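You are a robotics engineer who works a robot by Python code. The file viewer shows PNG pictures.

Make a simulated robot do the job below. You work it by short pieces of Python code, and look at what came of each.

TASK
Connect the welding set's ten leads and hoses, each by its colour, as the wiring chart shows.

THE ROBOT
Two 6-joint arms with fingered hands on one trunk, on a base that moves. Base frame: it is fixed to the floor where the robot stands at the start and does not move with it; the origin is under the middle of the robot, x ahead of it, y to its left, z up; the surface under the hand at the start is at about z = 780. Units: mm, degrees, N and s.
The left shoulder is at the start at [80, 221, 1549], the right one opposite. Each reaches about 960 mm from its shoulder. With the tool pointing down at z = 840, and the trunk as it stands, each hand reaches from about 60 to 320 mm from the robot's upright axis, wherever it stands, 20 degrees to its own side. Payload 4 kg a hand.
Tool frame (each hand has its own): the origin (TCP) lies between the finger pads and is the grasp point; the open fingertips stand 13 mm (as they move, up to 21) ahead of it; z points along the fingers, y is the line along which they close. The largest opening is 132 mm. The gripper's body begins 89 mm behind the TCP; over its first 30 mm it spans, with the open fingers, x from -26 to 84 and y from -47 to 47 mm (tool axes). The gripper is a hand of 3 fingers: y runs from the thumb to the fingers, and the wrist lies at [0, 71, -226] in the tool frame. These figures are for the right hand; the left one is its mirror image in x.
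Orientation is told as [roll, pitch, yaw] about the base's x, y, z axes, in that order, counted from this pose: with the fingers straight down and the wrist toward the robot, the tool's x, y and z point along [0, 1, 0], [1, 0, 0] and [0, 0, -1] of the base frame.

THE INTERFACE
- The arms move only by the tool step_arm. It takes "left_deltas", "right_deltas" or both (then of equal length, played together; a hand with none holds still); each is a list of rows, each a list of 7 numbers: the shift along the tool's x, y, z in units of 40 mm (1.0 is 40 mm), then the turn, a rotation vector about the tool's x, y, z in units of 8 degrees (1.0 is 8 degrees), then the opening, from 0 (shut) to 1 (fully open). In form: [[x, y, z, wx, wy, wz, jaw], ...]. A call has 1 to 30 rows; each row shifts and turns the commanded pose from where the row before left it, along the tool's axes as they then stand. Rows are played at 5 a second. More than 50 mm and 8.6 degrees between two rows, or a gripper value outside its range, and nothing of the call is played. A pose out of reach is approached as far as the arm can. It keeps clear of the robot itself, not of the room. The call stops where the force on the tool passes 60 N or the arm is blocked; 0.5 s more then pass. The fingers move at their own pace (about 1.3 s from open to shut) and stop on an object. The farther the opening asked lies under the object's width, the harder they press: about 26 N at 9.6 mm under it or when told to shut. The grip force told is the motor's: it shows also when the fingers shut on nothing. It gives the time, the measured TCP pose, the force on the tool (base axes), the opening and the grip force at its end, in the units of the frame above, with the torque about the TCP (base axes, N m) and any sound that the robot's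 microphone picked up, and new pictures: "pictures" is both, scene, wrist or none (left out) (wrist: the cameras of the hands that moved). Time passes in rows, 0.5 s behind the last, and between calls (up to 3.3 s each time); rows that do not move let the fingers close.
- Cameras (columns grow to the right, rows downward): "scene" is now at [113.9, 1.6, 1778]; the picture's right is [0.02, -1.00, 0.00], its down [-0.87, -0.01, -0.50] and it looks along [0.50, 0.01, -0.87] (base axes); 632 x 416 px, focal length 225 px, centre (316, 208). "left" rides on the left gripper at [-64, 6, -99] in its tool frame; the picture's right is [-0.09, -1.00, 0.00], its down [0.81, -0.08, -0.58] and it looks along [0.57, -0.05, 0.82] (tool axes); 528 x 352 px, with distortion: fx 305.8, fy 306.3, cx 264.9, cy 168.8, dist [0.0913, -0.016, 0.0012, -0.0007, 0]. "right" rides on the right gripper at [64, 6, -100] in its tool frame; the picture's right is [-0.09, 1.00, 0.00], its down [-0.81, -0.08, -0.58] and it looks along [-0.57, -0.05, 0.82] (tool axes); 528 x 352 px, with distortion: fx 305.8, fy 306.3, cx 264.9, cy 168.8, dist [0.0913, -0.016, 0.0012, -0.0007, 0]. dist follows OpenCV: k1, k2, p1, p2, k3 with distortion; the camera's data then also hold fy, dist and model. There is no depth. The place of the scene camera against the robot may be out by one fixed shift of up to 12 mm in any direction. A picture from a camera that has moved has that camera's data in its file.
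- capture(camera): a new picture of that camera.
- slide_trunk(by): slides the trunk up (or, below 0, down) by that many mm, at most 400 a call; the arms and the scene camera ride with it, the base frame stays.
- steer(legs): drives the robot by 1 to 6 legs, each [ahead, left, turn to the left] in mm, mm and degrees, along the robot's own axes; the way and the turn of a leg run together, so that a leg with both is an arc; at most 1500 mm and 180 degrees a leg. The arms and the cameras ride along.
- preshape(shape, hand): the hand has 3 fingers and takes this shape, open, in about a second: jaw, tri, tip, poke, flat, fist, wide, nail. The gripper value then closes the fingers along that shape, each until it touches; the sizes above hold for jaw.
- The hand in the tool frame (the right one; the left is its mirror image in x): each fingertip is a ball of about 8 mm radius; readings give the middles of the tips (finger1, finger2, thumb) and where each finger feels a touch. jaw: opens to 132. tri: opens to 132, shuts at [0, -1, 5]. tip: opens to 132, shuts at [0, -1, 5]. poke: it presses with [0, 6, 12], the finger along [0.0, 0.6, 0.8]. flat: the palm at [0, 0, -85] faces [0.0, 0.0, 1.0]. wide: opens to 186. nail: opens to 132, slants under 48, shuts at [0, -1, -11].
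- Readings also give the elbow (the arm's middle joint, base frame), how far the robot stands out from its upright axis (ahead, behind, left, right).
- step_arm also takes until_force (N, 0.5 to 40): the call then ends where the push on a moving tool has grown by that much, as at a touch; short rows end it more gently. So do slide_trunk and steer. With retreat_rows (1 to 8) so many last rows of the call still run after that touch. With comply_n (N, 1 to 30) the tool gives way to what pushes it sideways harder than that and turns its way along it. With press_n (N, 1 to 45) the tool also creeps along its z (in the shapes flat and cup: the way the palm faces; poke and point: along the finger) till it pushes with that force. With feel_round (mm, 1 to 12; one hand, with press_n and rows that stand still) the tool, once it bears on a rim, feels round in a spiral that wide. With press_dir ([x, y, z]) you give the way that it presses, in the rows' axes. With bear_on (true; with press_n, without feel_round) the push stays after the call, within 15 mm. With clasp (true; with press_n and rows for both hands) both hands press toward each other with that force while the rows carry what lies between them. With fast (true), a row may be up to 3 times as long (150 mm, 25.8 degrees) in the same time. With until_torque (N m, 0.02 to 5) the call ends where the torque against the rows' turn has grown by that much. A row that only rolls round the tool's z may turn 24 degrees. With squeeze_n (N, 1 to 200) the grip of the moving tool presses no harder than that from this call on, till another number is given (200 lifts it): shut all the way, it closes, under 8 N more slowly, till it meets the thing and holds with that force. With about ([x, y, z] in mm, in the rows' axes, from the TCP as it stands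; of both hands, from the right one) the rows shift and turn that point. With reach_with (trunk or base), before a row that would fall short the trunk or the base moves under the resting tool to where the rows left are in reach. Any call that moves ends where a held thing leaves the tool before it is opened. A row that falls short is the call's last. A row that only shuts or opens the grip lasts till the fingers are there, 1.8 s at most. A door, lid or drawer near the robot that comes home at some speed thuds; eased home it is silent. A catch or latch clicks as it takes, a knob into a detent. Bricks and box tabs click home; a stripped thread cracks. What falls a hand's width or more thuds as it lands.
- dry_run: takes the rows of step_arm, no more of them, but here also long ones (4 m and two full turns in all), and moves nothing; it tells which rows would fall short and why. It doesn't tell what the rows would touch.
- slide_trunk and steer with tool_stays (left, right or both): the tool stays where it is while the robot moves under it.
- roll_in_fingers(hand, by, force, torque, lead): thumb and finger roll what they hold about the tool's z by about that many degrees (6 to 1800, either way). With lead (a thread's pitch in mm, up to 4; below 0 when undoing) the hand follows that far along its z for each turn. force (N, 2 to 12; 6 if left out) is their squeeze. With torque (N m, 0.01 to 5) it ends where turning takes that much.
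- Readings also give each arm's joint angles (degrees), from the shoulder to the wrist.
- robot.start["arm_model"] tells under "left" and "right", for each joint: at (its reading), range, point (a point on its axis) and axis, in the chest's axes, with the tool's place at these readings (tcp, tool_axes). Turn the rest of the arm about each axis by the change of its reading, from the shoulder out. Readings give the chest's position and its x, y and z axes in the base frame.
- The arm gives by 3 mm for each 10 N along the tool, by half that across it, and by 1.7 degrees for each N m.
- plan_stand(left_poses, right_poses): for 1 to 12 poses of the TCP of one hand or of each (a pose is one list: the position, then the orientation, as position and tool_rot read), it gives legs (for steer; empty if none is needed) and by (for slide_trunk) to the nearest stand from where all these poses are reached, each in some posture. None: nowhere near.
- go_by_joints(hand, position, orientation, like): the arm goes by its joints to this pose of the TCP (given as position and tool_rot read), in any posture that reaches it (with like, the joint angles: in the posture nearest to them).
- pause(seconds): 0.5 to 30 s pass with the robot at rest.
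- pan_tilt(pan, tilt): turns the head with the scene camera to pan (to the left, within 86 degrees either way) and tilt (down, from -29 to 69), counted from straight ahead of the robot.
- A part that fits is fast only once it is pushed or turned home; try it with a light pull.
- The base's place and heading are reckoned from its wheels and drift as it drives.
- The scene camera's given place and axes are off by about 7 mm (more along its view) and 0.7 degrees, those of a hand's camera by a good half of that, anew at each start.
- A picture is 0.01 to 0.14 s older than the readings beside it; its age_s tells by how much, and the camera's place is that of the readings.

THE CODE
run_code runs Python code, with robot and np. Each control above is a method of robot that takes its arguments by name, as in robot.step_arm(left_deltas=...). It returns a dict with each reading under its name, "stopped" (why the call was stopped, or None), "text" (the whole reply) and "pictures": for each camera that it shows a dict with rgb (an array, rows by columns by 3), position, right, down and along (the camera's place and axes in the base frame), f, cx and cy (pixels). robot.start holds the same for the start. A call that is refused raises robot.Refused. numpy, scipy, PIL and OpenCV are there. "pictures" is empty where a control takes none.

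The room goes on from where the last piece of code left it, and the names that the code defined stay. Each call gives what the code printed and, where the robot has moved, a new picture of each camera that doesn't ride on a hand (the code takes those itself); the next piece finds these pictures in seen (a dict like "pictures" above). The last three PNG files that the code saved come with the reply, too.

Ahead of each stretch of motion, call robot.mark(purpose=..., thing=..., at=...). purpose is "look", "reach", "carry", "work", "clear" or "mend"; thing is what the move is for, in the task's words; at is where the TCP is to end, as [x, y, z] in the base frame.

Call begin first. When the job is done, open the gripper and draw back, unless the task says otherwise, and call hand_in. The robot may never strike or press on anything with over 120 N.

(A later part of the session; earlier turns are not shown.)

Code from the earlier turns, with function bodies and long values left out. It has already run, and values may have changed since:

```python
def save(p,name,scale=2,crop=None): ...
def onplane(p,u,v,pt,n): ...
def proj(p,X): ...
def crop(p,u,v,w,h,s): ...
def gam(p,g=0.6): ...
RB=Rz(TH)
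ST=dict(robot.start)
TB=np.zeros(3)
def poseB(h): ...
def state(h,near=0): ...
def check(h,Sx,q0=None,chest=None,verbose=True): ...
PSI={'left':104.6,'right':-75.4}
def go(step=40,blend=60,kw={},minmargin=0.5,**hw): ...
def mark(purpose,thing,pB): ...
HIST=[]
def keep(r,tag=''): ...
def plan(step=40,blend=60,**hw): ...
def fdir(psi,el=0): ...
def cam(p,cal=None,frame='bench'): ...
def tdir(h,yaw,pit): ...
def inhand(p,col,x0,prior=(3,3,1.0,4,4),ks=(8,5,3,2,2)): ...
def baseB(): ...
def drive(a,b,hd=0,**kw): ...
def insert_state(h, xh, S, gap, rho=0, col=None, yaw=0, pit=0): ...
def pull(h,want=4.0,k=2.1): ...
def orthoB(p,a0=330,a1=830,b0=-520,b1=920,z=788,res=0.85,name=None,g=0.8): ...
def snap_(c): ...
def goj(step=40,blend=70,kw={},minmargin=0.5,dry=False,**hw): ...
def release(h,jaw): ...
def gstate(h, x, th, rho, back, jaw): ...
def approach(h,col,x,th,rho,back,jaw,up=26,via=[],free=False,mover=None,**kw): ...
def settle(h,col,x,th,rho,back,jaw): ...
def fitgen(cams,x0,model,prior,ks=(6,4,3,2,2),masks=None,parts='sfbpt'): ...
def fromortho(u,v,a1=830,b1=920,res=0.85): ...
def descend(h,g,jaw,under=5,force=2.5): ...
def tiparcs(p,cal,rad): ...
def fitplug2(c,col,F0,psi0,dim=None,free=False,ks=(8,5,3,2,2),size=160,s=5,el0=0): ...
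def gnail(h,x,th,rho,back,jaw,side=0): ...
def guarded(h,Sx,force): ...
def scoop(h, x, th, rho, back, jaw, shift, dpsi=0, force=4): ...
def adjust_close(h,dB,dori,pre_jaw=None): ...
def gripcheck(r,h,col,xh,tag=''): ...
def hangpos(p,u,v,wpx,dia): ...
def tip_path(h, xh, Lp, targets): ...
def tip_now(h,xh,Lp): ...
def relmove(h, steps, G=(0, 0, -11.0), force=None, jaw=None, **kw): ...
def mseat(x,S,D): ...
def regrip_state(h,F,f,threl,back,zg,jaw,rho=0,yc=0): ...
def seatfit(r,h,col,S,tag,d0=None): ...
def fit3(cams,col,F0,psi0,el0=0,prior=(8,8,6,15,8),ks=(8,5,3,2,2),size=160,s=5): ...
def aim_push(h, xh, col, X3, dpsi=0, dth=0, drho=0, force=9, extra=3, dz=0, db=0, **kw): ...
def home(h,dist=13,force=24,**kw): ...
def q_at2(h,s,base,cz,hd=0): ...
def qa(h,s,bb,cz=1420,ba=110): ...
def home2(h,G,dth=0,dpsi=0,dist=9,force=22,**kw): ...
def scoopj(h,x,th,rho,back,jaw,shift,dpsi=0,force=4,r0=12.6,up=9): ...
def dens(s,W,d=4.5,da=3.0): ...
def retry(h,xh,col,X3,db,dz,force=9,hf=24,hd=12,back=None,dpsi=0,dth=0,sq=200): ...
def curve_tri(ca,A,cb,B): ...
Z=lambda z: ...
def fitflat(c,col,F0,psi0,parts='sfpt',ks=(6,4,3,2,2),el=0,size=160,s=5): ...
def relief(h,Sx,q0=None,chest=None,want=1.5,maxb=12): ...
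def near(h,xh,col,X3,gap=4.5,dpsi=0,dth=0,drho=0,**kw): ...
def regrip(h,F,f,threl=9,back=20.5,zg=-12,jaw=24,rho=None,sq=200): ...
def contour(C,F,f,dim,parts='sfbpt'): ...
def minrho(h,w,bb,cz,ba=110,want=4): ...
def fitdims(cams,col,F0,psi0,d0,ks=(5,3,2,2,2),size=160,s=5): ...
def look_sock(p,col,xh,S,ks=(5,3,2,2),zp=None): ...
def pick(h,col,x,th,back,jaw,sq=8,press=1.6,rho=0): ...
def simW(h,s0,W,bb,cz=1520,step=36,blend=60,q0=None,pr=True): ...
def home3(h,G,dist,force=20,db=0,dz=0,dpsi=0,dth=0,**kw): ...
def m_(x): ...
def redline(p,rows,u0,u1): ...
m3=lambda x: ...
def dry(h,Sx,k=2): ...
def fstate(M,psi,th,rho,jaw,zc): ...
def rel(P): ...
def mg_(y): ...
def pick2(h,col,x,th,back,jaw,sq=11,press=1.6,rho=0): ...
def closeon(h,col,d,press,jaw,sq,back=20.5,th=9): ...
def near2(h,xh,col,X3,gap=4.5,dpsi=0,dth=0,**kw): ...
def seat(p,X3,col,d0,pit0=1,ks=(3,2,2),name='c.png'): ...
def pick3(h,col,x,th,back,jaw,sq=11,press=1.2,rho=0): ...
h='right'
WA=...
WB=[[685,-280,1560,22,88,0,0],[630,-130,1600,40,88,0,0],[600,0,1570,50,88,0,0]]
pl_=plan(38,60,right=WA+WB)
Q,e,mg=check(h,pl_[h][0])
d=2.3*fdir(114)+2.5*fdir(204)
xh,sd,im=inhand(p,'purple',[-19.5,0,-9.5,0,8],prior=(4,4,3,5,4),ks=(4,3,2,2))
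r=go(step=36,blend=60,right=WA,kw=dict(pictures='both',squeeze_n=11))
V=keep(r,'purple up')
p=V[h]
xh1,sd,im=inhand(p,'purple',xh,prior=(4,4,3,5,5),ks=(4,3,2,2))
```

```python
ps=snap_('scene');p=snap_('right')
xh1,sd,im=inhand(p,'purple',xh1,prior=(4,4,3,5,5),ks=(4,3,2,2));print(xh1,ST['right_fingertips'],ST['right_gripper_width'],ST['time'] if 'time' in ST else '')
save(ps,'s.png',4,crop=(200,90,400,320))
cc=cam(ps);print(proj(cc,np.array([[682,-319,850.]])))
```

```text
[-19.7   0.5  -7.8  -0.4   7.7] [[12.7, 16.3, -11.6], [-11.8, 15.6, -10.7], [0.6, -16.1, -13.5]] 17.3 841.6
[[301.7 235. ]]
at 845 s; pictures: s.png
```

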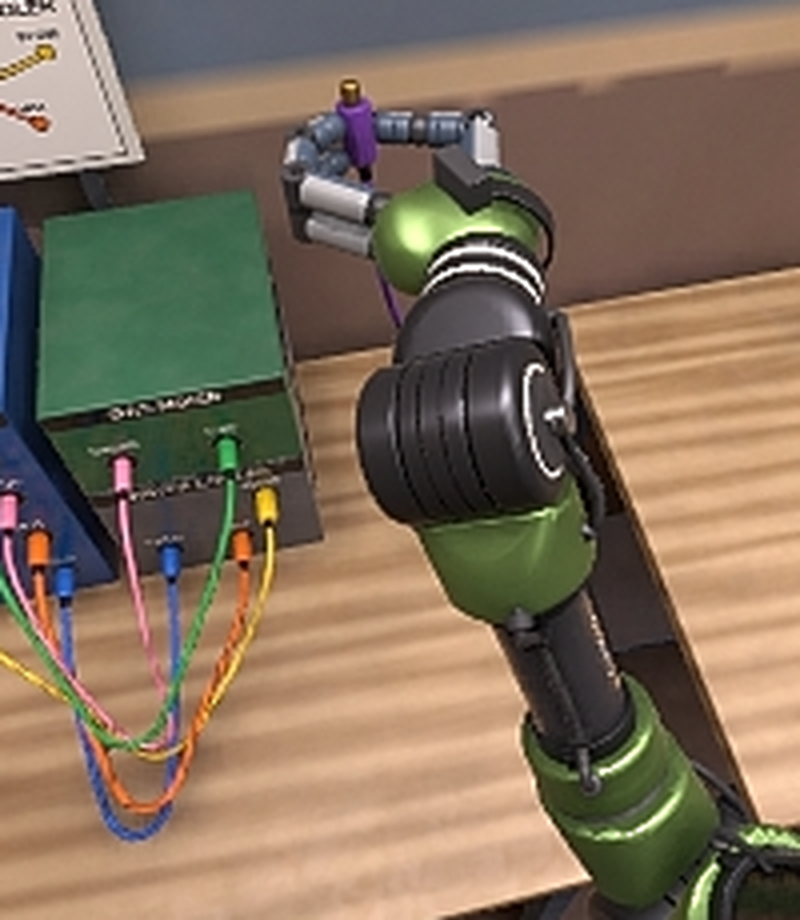

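```python
r=go(step=34,blend=60,right=WB,kw=dict(pictures='scene'))
keep(r,'purple high');s1=HIST[-1]
r=drive(112,474)
ps=keep(r,'purple left')['scene'];p=snap_('right')
xh1,sd,im=inhand(p,'purple',xh1,prior=(4,4,3,5,5),ks=(4,3,2,2));print(xh1,ST['right_fingertips'],ST['right_gripper_width'])
im.save('z2.png');save(s1,'s1.png',1.5);save(ps,'s.png',2)
```

```text
right rows 16 ik err 0.0 min margin 4.7 at 2 [-30.9  19.9 142.3 -51.4 -80.2 -77.2] end [-58.7  44.  122.8 -49.3 -83.  -81.3] clear [365.8 388.5 317.  320.4 418.2 344.5 421.9]
stopped: None t 852.9
right state [ 597.9    0.6 1568.3   50.2   87.6    0.    17.3] F [ 0.2  0.6 -0.4] M [-0.01, -0.01, 0.01] grip 11.4 q [-59.5  43.9 123.7 -49.9 -83.6 -82.1]
stopped: None t 857.6
base [122.8 481.6  -0.2]
left state [ 583.4  906.4 1060.   -10.1   20.1   -0.1   60.1] F [-1.  -0.4  0.4] M [-0.01, 0.02, -0.02] grip 0.0 q [  27.7   -2.6  125.2  -20.6  -83.2 -125.1]
right state [ 603.4  723.9 1570.3   49.8   87.7   -0.1   17.3] F [ 0.3 -0.2 -0.7] M [-0.01, -0.01, 0.01] grip 11.3 q [-59.4  43.9 123.8 -49.9 -83.7 -82.2]
[-18.9   0.2  -8.1  -1.2   8.9] [[12.7, 16.3, -11.6], [-11.8, 15.6, -10.7], [0.6, -16.1, -13.5]] 17.3
at 858 s; pictures: scene, z2.png, s1.png, s.png
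```

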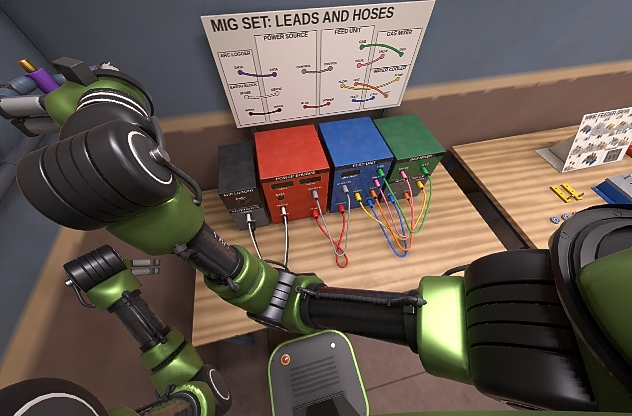

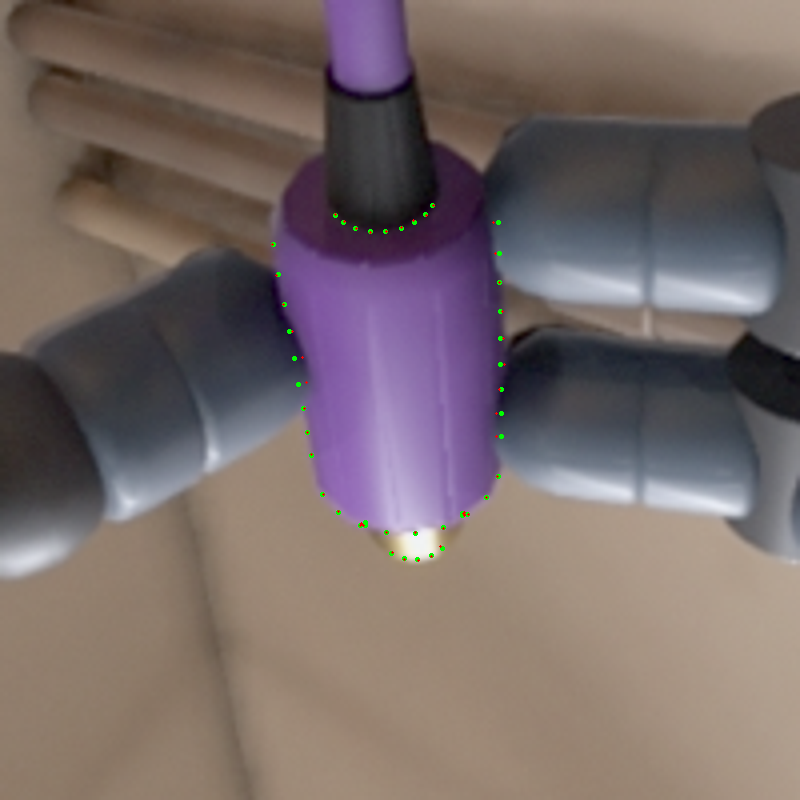

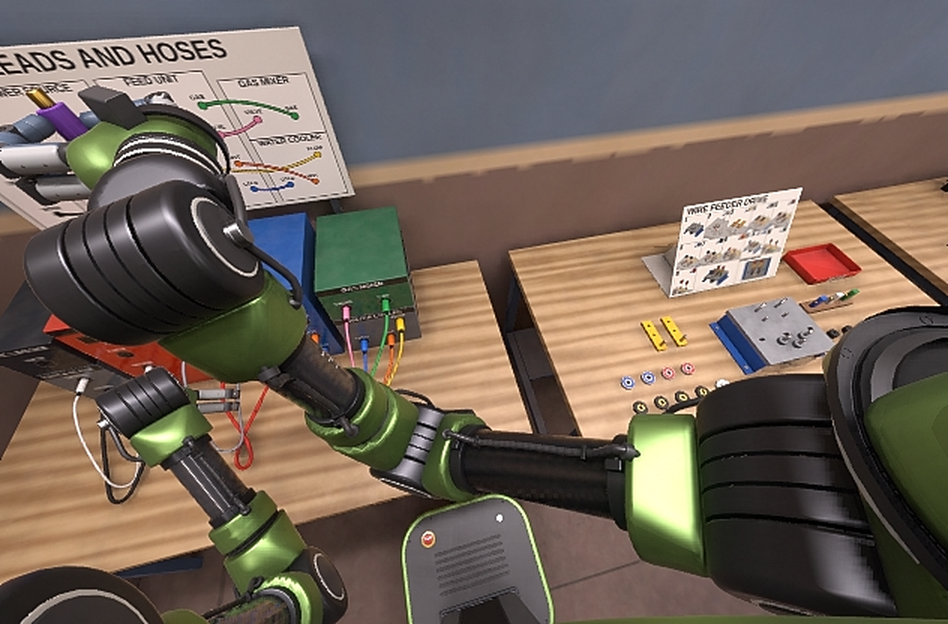

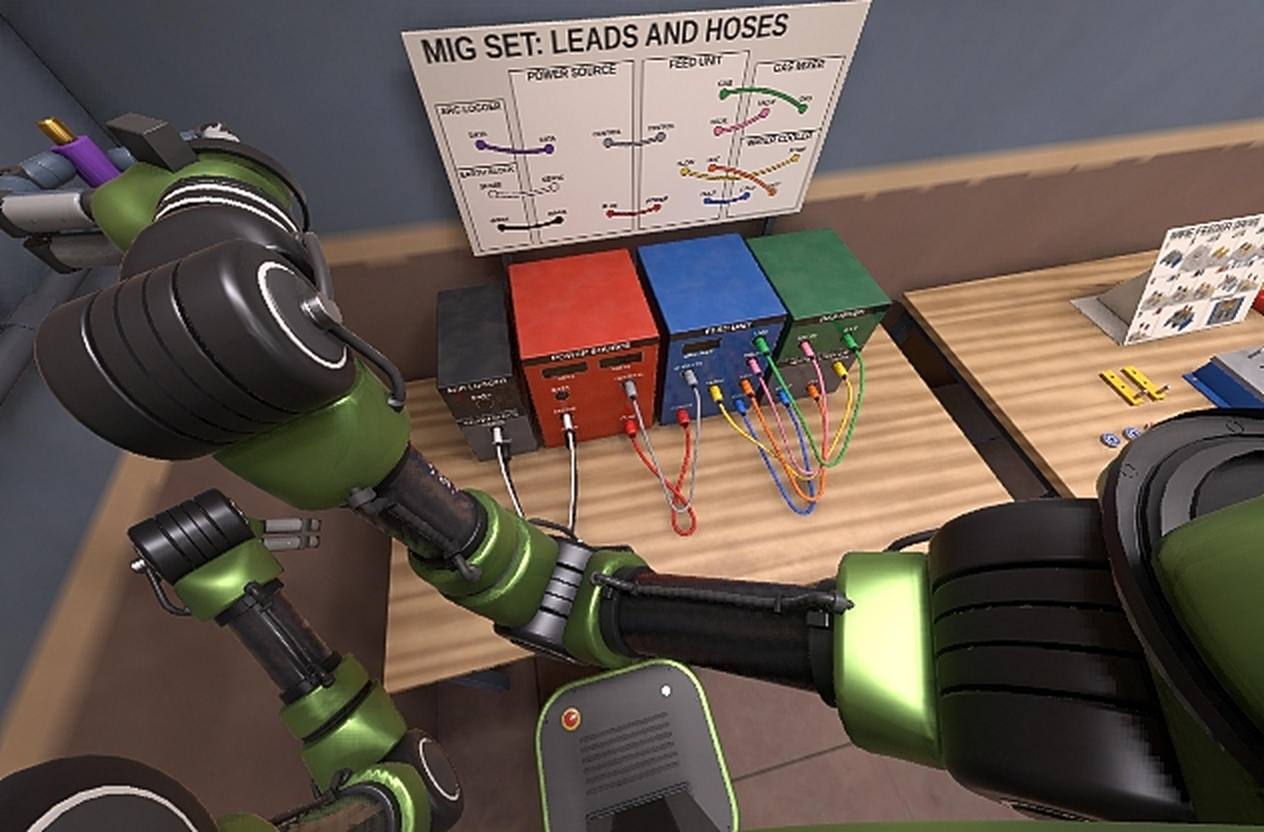

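```python
ps=snap_('scene');cs=cam(ps);pl=snap_('left');save(pl,'l.png',1.5)
crop(gam(cs,.7),275,205,120,90,10).save('c.png')
orthoB(ps,name='o.png',a0=330,a1=830,b0=100,b1=920,res=0.7)
print(onplane(cs,280.5,198,[790,0,0],[1,0,0]),onplane(cs,242,202.5,[790,0,0],[1,0,0]))
```

```text
[ 790.   464.2 1002.8] [ 790.   611.8 1022.1]
at 861 s; pictures: l.png, c.png, o.png
```

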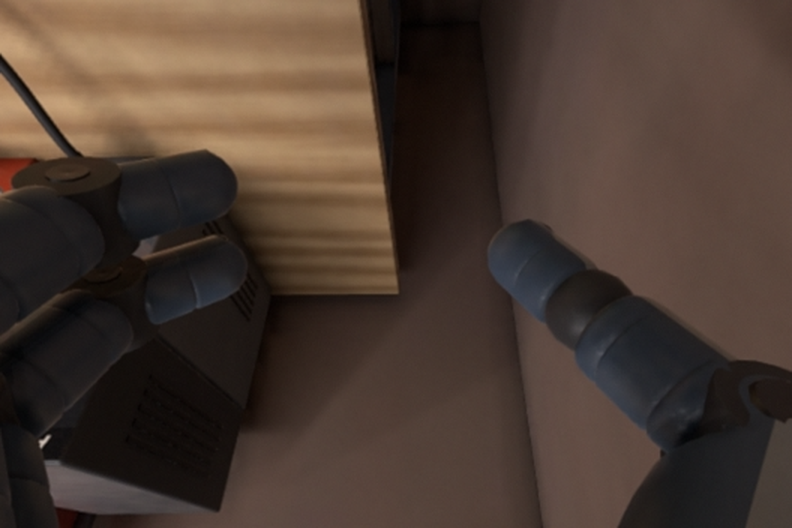

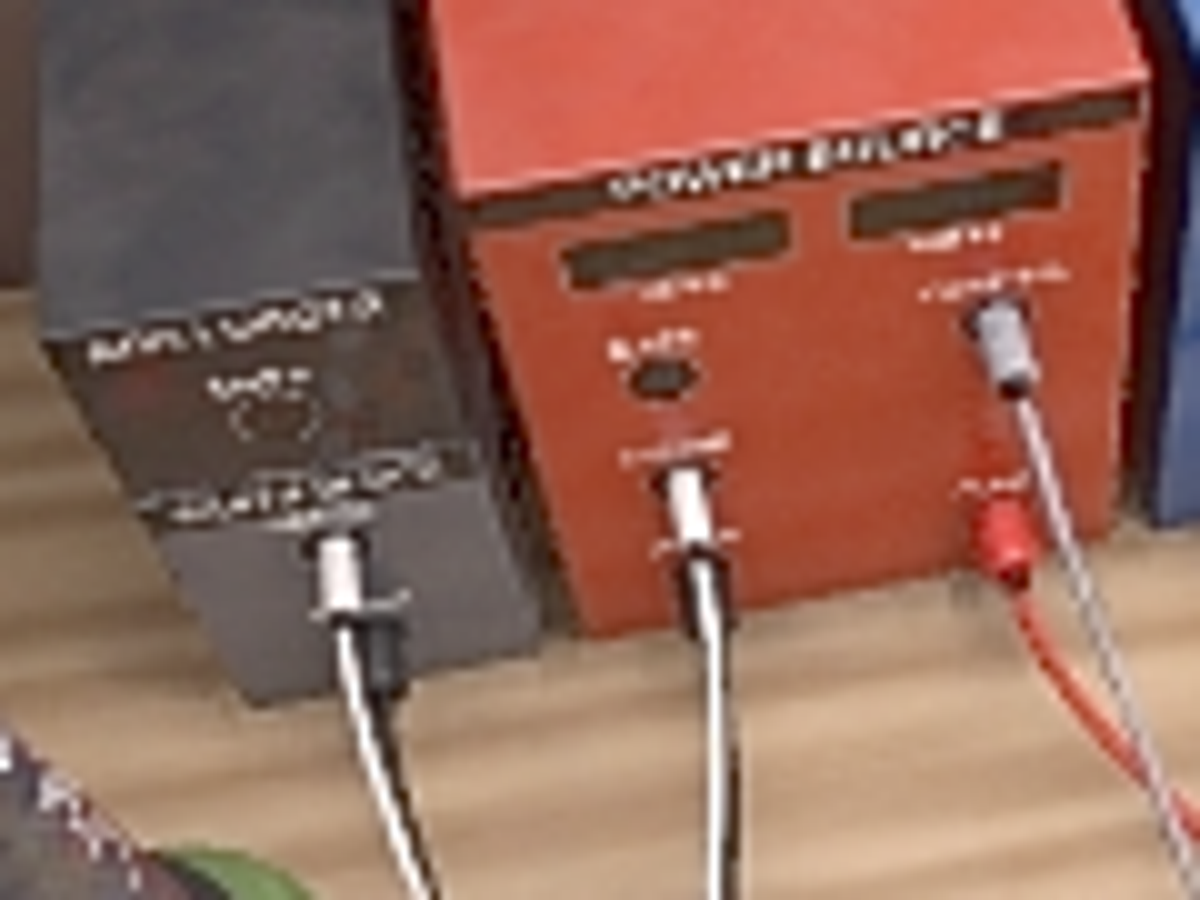

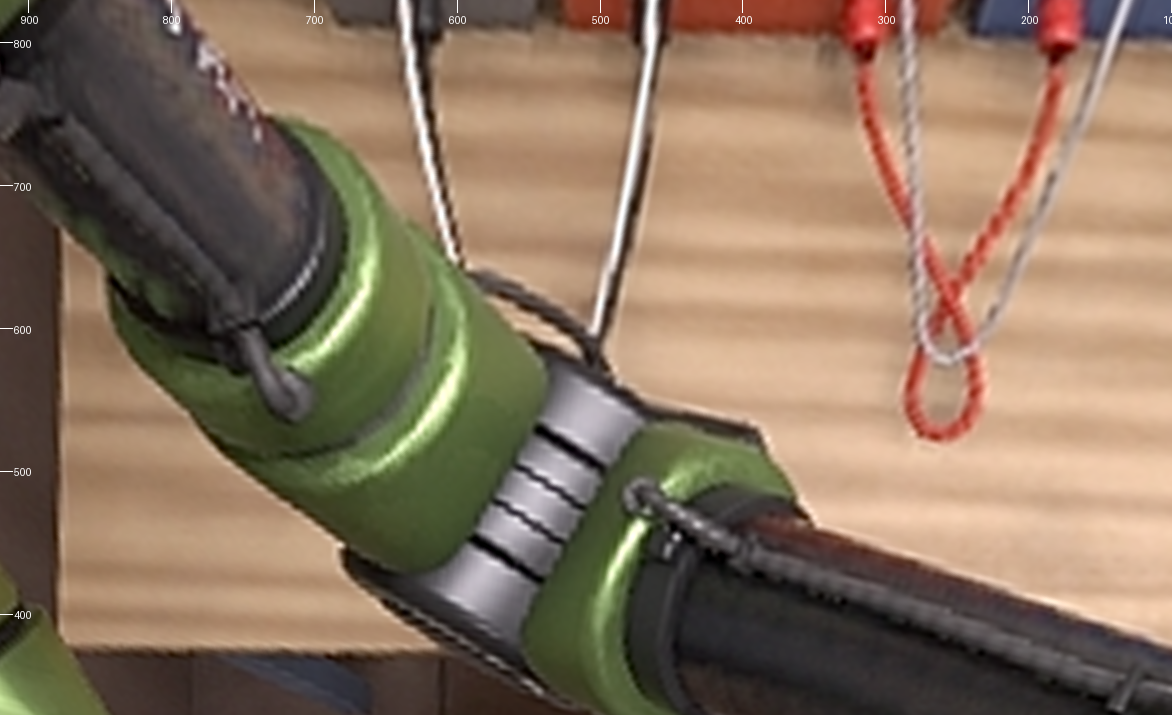

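```python
TB=TB+RB@np.array([10.,-2.5,0]);print(baseB(),state('right',50))
ps=snap_('scene');cs=cam(ps)
px=lambda u,v:(215+u/10-0.5,160+v/10-0.5)
Xd=onplane(cs,*px(662,376),[790,0,0],[1,0,0]);Xc=onplane(cs,*px(993,318),[790,0,0],[1,0,0]);Xl=onplane(cs,*px(276,417),[790,0,0],[1,0,0]);print(Xd,Xc,Xl)
SD=np.array([790.5,Xd[1]-Xc[1]+323.4,980.3]);print(SD)
xe=np.array([-19.3,0.4,-8.3,-0.9,7.0]);gi=insert_state(h,xe,SD,12.3+18,0,pit=0.3);print(gi)
WD=[[600,735,1420,50,88,0,0],[598,722,1335,48,86,0,0],[598,665,1255,40,74,0,0],[625,560,1150,22,54,0,0],[680,485,1040,5,26,0,0],gi]
pl_=plan(36,60,right=WD);Q,e,mg=check(h,pl_[h][0]);print(len(Q));dry(h,pl_[h][0])
print(proj(cs,np.array([[590,717,1010.]])))
```

```text
[112.8 484.1  -0.2] [ 593.4  726.4 1570.3   49.8   87.7   -0.1   17.3]
[790.  465.3 995.4] [790.  326.2 990.7] [ 790.   614.6 1017.3]
[790.5 462.5 980.3]
[742.1 461.8 969.6   0.9   7.3  -0.    0. ]
right rows 24 ik err 0.0 min margin 8.0 at 20 [ -33.2   23.2   83.1  -45.7 -107.   -67.3] end [ -27.6   36.    56.5  -39.5 -103.5  -66.6] clear [ 28.1  31.4  99.8  27.9  54.7 325.6 201.7]
24
every row is in reach
[[215.9 254.9]]
at 865 s; pictures: scene
```

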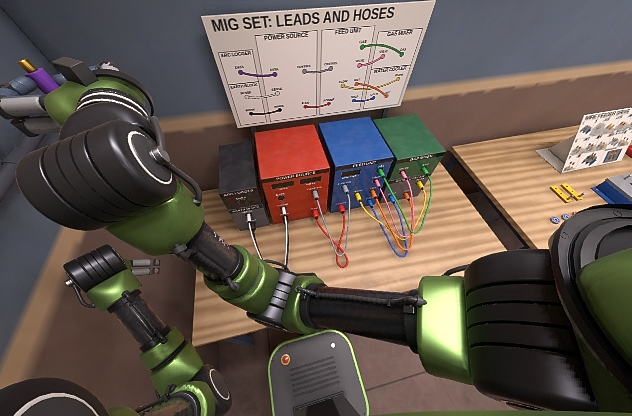

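```python
SD=np.array([790.5,463,981]);gi=insert_state(h,xe,SD,12.3+18,0,pit=0.3)
WD=[[628,738,1420,48,88,0,0],[626,725,1335,46,86,0,0],[605,668,1255,40,74,0,0],[615,560,1150,22,54,0,0],[678,485,1040,5,26,0,0],gi]
mark('carry','purple data lead plug to the power source DATA socket',gi)
r=go(step=32,blend=60,right=WD,kw=dict(pictures='both',squeeze_n=11))
V=keep(r,'purple pre');save(V['right'],'r.png',2);orthoB(V['scene'],name='o.png',a0=330,a1=830,b0=250,b1=920,res=0.6)
xh,X3,tip,f=look_sock(V['right'],'purple',xe,SD,ks=(4,3,2,2))
```

```text
right rows 27 ik err 0.0 min margin 7.9 at 22 [ -35.4   20.1   89.5  -47.8 -107.1  -67. ] end [ -27.6   36.    56.5  -39.5 -103.5  -66.6] clear [ 28.1  31.6  99.8  27.9  55.2 325.5 201.8]
stopped: None t 871.5
right state [742.5 465.2 968.8   0.6   7.3  -0.3  16.3] F [-0.5  0.4 -0.3] M [-0.02, -0.05, 0.03] grip 7.8 q [ -28.1   35.4   57.9  -39.8 -104.6  -66.5]
inhand [-19.9  -0.1  -7.2  -1.1   5.9] | socket [790.5 460.8 979.1] by size [790.7 460.8 979. ] good 0.9 | tip [773.3 464.7 978.3] dir [-0.5  1.4] | miss [17.2 -3.9  0.8] [17.4 -4.   0.7]
at 872 s; pictures: scene, r.png, o.png, z.png
```

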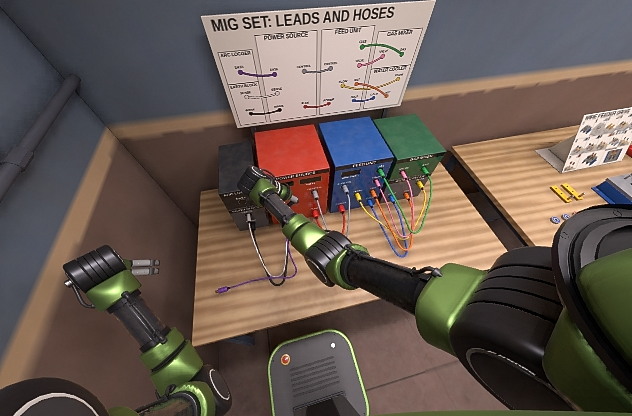

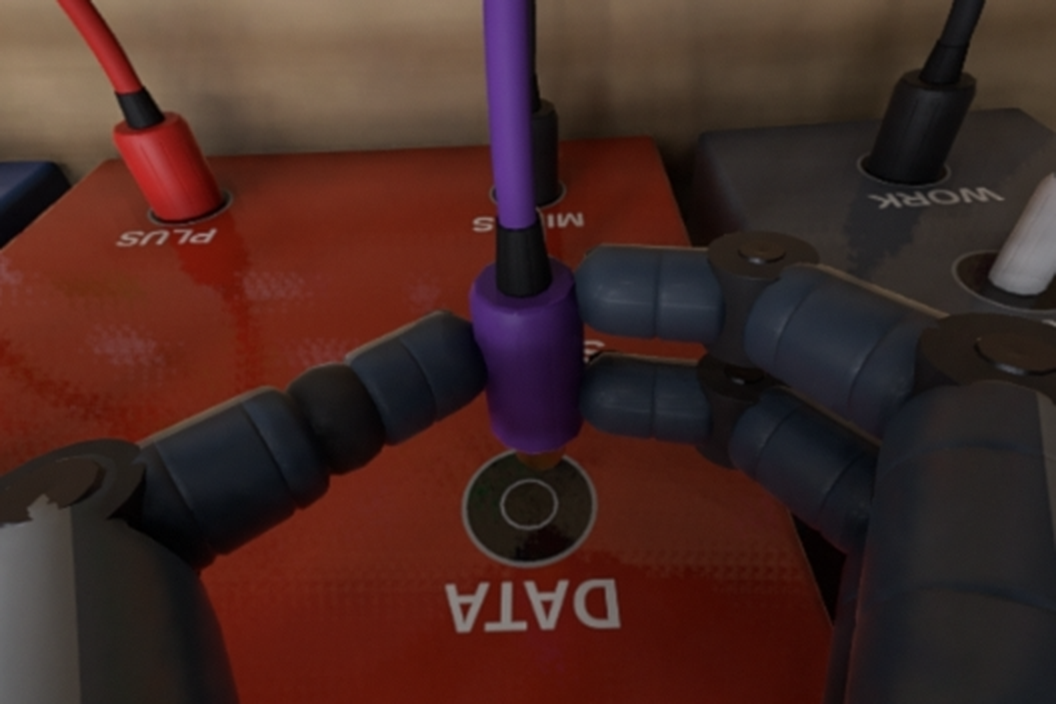

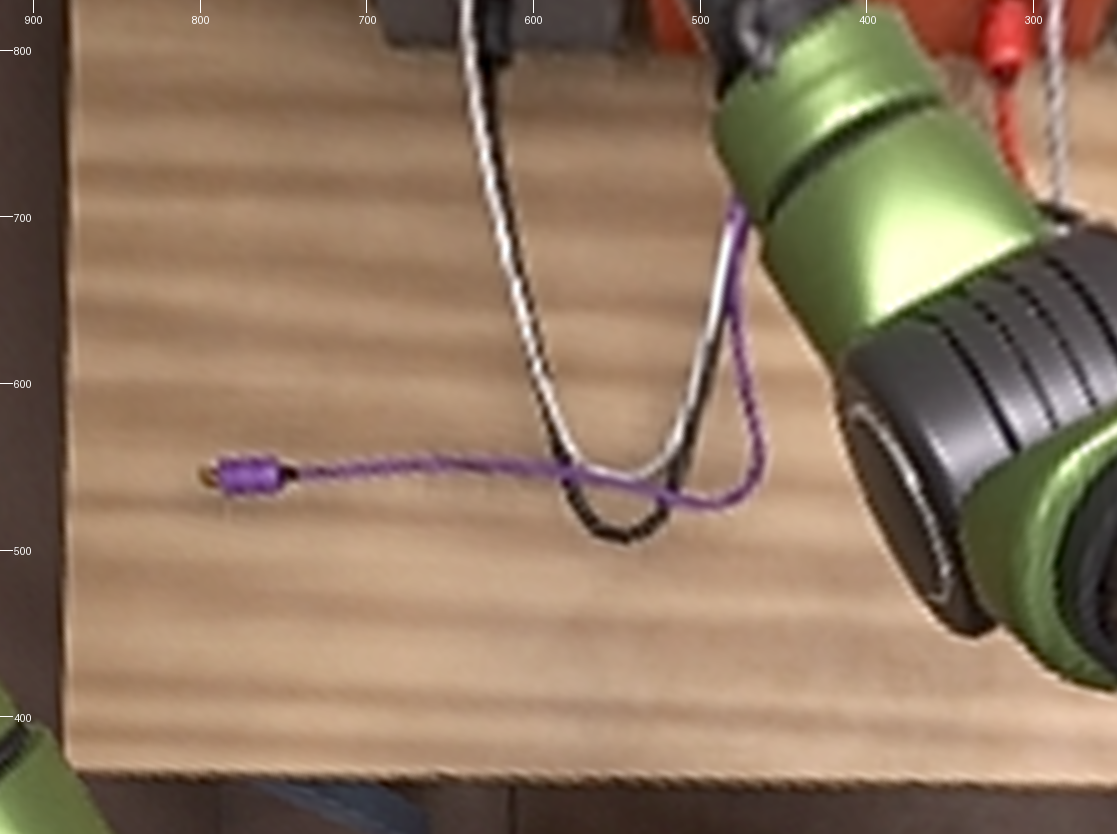

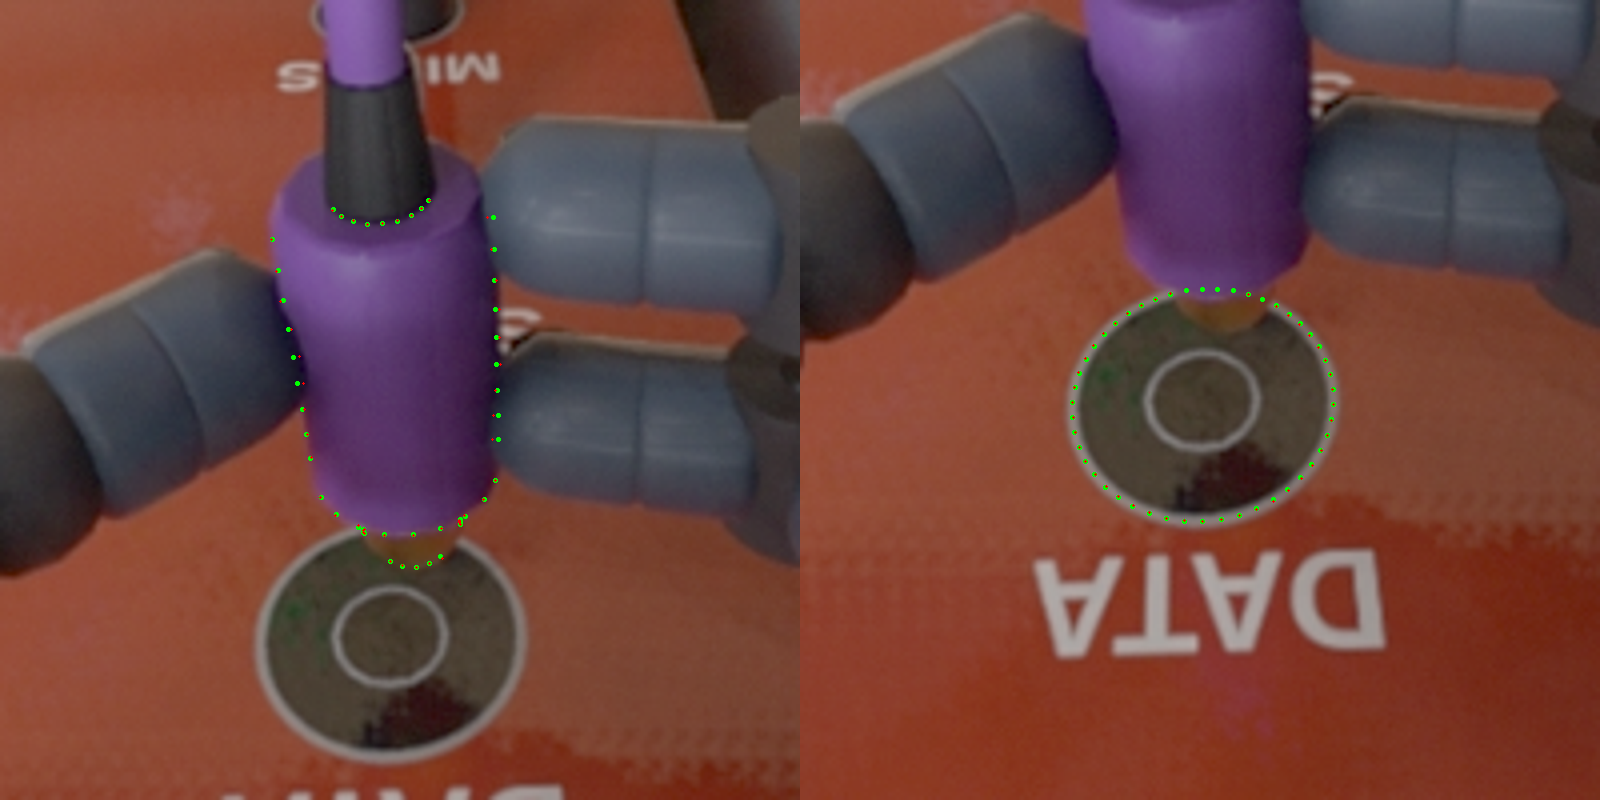

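```python
mark('work','purple plug into the power source DATA socket',X3-[20,0,10])
xh,X3,tip,f=near2(h,xh,'purple',[790.6,460.8,979.3],gap=4,dth=-1.0,dpsi=0.5)
```

```text
stopped: None t 872.4
right state [755.8 460.  969.9   1.5   6.1  -0.2  16.3] F [-0.1 -0.4 -0.6] M [-0.07, -0.03, -0.05] grip 7.5 q [ -26.9   37.8   53.9  -39.3 -102.7  -67.6]
   touch [[11.4, 10.8, -11.9], [-11.0, 10.2, -10.5], [0.3, -8.4, -12.8]] tips [[12.3, 15.7, -11.2], [-11.8, 15.6, -10.7], [0.6, -16.1, -13.5]] front 790.6
inhand [-19.7   0.   -7.7  -1.    5.7] | socket [790.6 461.  979.7] by size [791.2 461.  979.3] good 0.77 | tip [785.9 460.5 979.1] dir [0.5 0.4] | miss [4.7 0.5 0.6] [5.3 0.5 0.2]
at 872 s; pictures: scene, z.png, c.png
```

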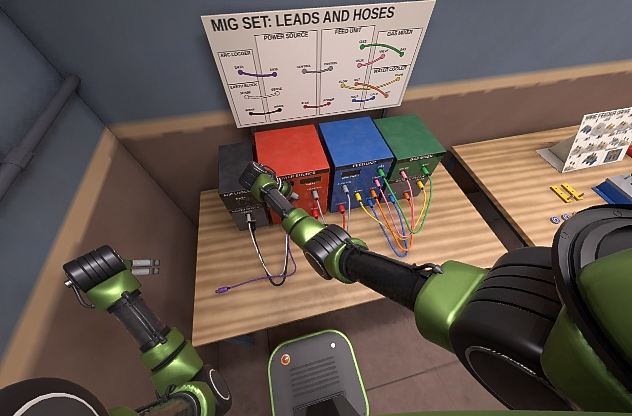

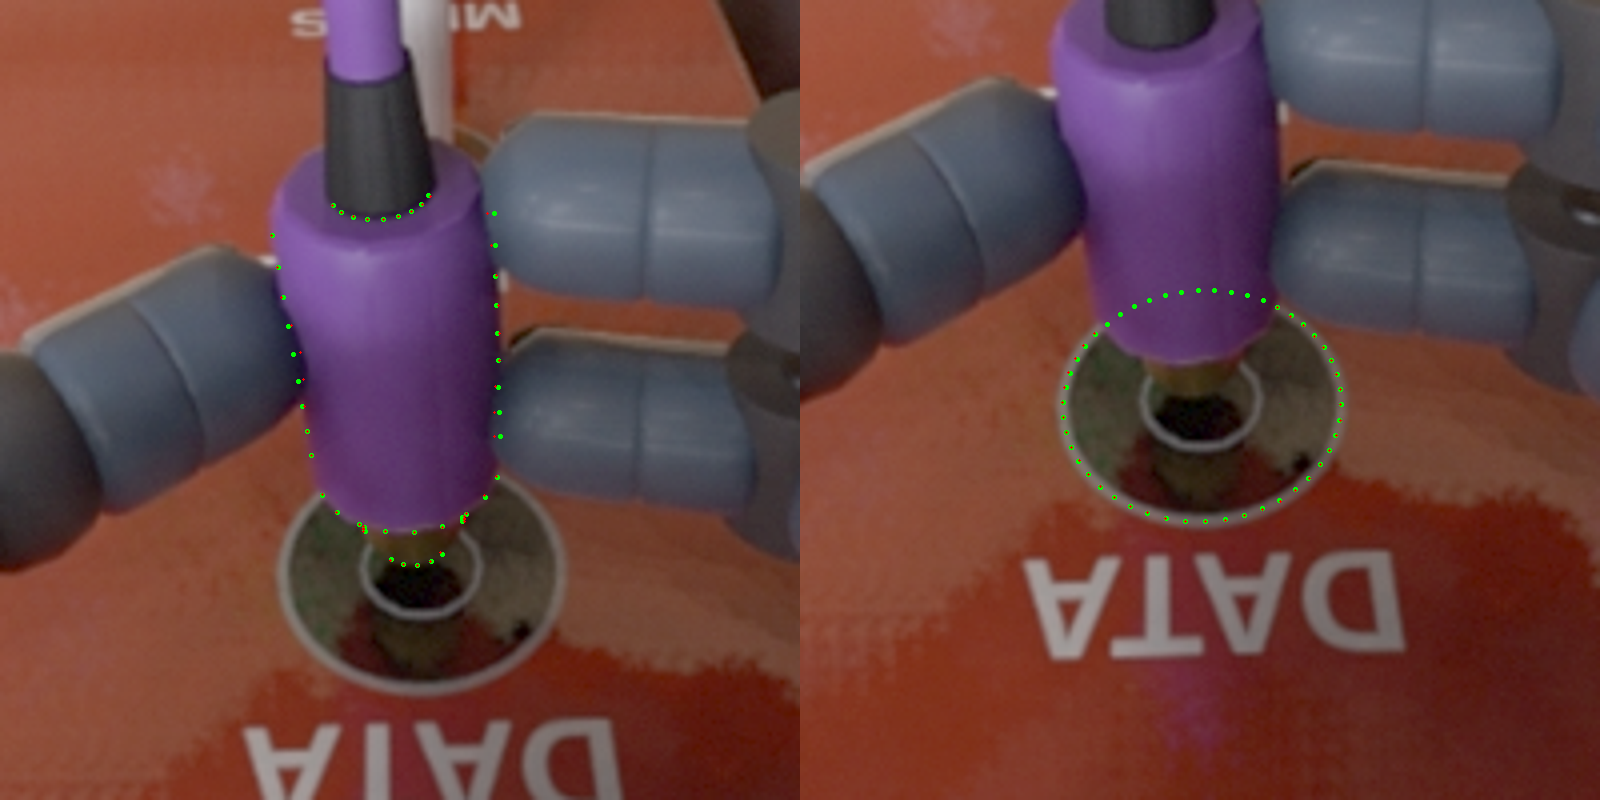

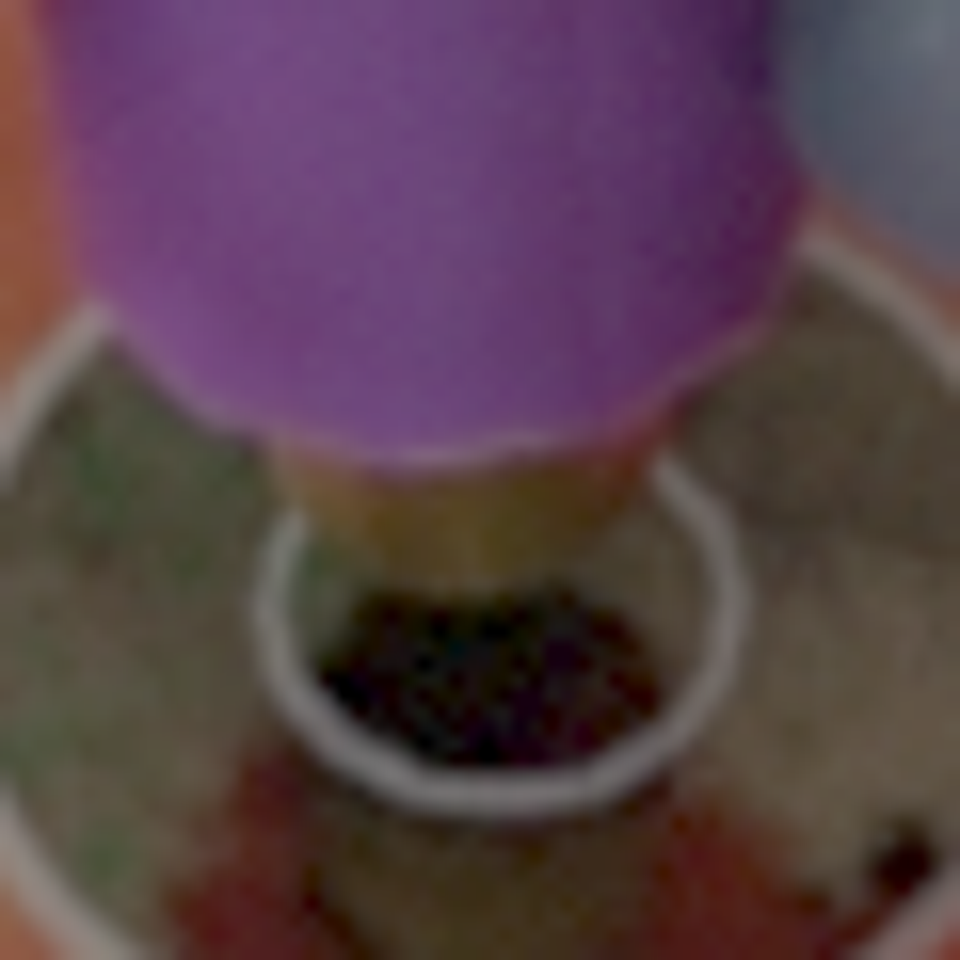

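```python
G=np.array(xh[:3])+tdir(h,xh[3],xh[4])*12.3
r=relmove(h,[[1.2,0.6,0.6,-0.3,0,0],[1.2,0,0,0,0,0]]+[[1.6,0,0,0,0,0]]*9,G,6)
p=keep(r,'purple push')[h]
x,sd,im=inhand(p,'purple',xh,ks=(3,2,2));print(x)
pp,Rt=poseB(h);d0=(pp+Rt@x[:3])[0]+12.3-X3[0];print('depth by hand',d0)
xs,X3b=seat(p,X3,'purple',d0)
```

```text
stopped: stopped in row 10 (right hand): the force on the tool changed by as much as was asked; the commanded pose now lies on the row's line, as far along as the tool got t 874.9
   stopped in row 10 (right hand): the force on the tool changed by as much as was asked; the commanded pose now lies on the row's line, as far along as the tool got
right state [766.1 460.7 970.3   0.9   6.2   0.   16.1] F [0.  0.  0.6] M [0.01, -0.05, -0.01] grip 10.8 q [ -26.5   40.3   49.4  -39.1 -101.4  -66.2]
   touch [[11.5, 10.3, -11.6], [-11.0, 10.8, -10.1], [0.3, -9.1, -12.0]] tips [[12.3, 15.7, -11.2], [-11.8, 15.6, -10.7], [0.6, -16.1, -13.5]] front 802.7
[-19.2   0.1  -8.4  -1.1   5.7]
depth by hand 5.346004795984982
socket [788.7 460.7 979.8] 0.6 depth,yaw,pitch [ 7.7 -0.1  1.3 -0.2  0.1]
at 875 s; pictures: scene, c.png
```

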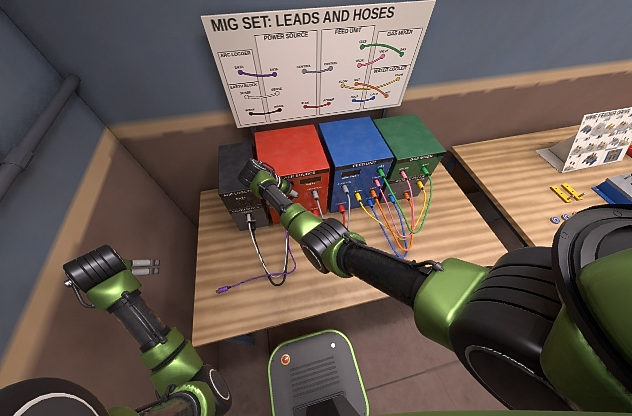

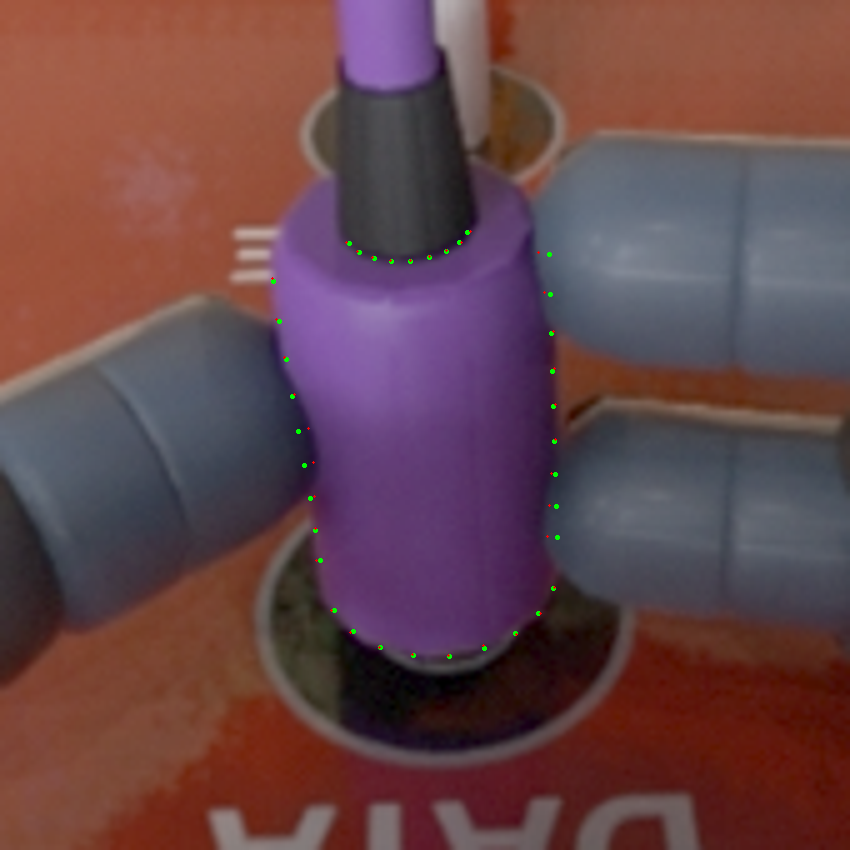

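```python
G=np.array([-19.3,0,-8.2])
r,ok=home3(h,G,13.2,force=21,dz=0.4,db=0.0,dth=0.5,squeeze_n=200)
p=keep(r,'purple home')[h]
xs,X3b=seat(p,X3b,'purple',12)
if ok:
    mark('work','light pull on the purple plug',state(h))
    r=pull(h,5,1.95);p=keep(r,'purple pull')[h]
    xs,X3b=seat(p,X3b,'purple',12.4)
ps=snap_('scene');orthoB(ps,name='o.png',a0=400,a1=800,b0=400,b1=920,res=0.45)
```

```text
stopped: None t 877.3
   heard: snap
right state [773.3 460.4 969.9   0.9   6.8  -0.2  16. ] F [-13.5  -1.1  -0.1] M [-0.01, -0.18, -0.07] grip 25.9 q [-26.2  42.2  45.6 -39.1 -99.3 -65. ]
   touch [[13.0, 9.4, -11.9], [-12.6, 9.7, -9.8], [0.1, -8.8, -13.3]] tips [[11.3, 16.6, -12.0], [-12.4, 14.6, -11.3], [-0.3, -15.6, -14.0]] front 808.6
   snapped True
socket [789.4 461.3 979.6] 0.44 depth,yaw,pitch [13.7 -0.8  0.7 -0.3 -0. ]
stopped: None t 878.6
right state [772.1 460.5 971.2   0.9   6.9   0.1  15.8] F [ 6.2 -0.9 -2.7] M [0.02, 0.05, -0.04] grip 25.9 q [ -26.4   40.7   48.9  -39.3 -100.5  -65.6]
   touch [[11.7, 10.4, -11.5], [-11.3, 9.5, -9.7], [0.0, -9.0, -13.7]]
   pull 6.2 N; moved -1.2
socket [789.4 460.9 980.5] 0.44 depth,yaw,pitch [13.6 -0.8  0.3 -0.2 -0. ]
at 879 s; pictures: scene, c.png, o.png
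```

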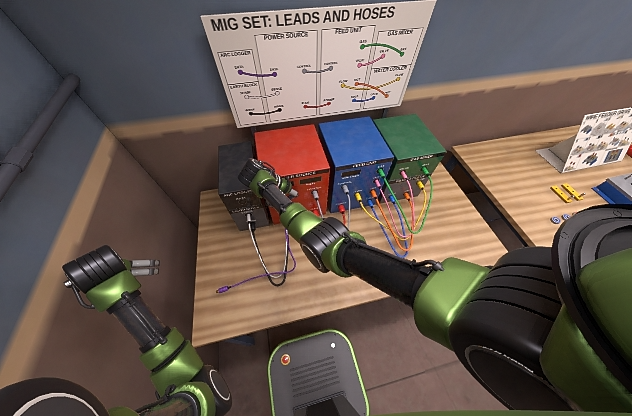

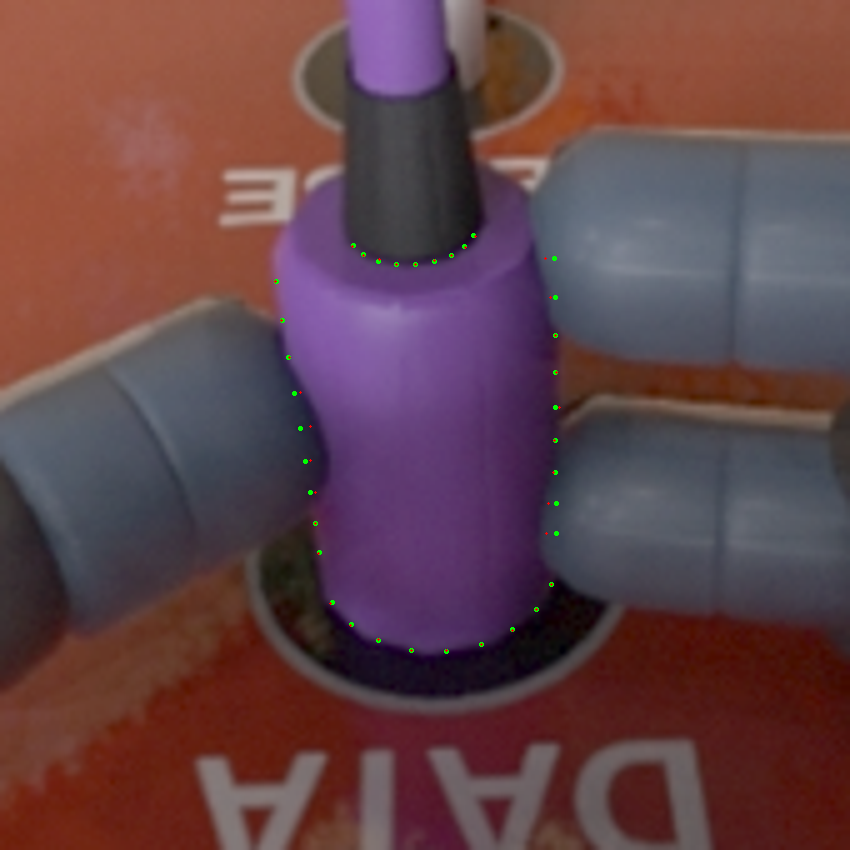

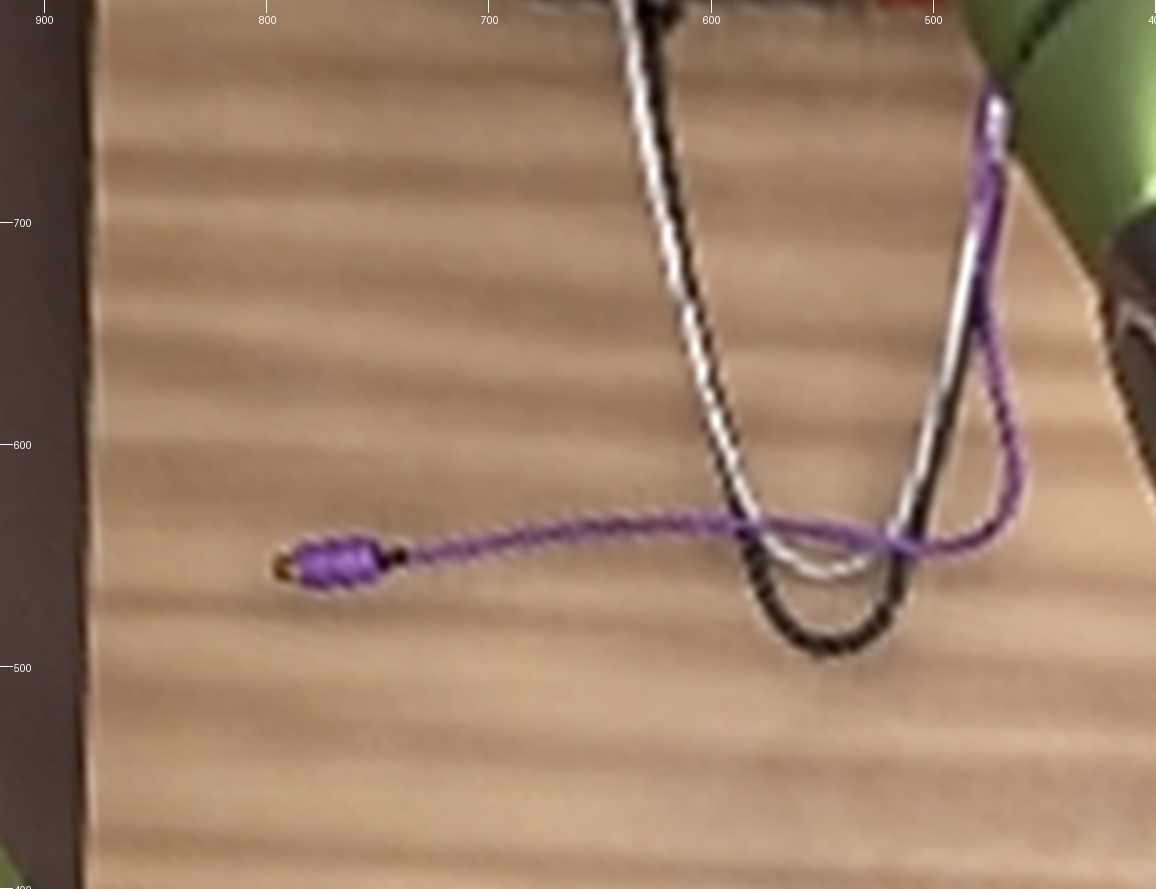

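```python
for cz in (1470,1496,1520):
    print(cz,'left',[qa('left',s_,484,cz,112.8) for s_ in ([542,766,779,96,9,0,0],[542,766,815,96,9,0,0],[560,750,860,75,14,0,0],[620,700,940,40,14,0,0],[765,614,994,0,8,0,0])])
print('right',[qa('right',s_,484,1496,112.8) for s_ in ([542,766,779,96,9,0,0],[765,614,994,0,8,0,0])])
print(state('left',-10))
```

```text
1470 left [([5, 9, 69, -7, -119, 4], -4), ([5, 8, 77, -7, -125, 3], -10), ([-3, 6, 86, -23, -129, -15], -14), ([-12, 10, 95, -41, -125, -51], -10), ([-17, 31, 74, -42, -106, -82], 9)]
1496 left [([5, 11, 62, -7, -114, 4], 1), ([5, 9, 72, -7, -121, 3], -6), ([-3, 7, 81, -22, -124, -13], -9), ([-12, 9, 91, -39, -122, -48], -7), ([-17, 30, 70, -41, -103, -79], 12)]
1520 left [([5, 13, 55, -6, -109, 5], 6), ([5, 10, 66, -7, -116, 4], -1), ([-3, 8, 76, -21, -121, -11], -6), ([-12, 9, 87, -38, -119, -45], -4), ([-17, 30, 66, -41, -100, -77], 15)]
right [None, None]
[ 571.7  910.2 1059.7  -10.1   20.1   -0.2   60.1]
at 879 s; pictures: none, as the robot has not moved
```

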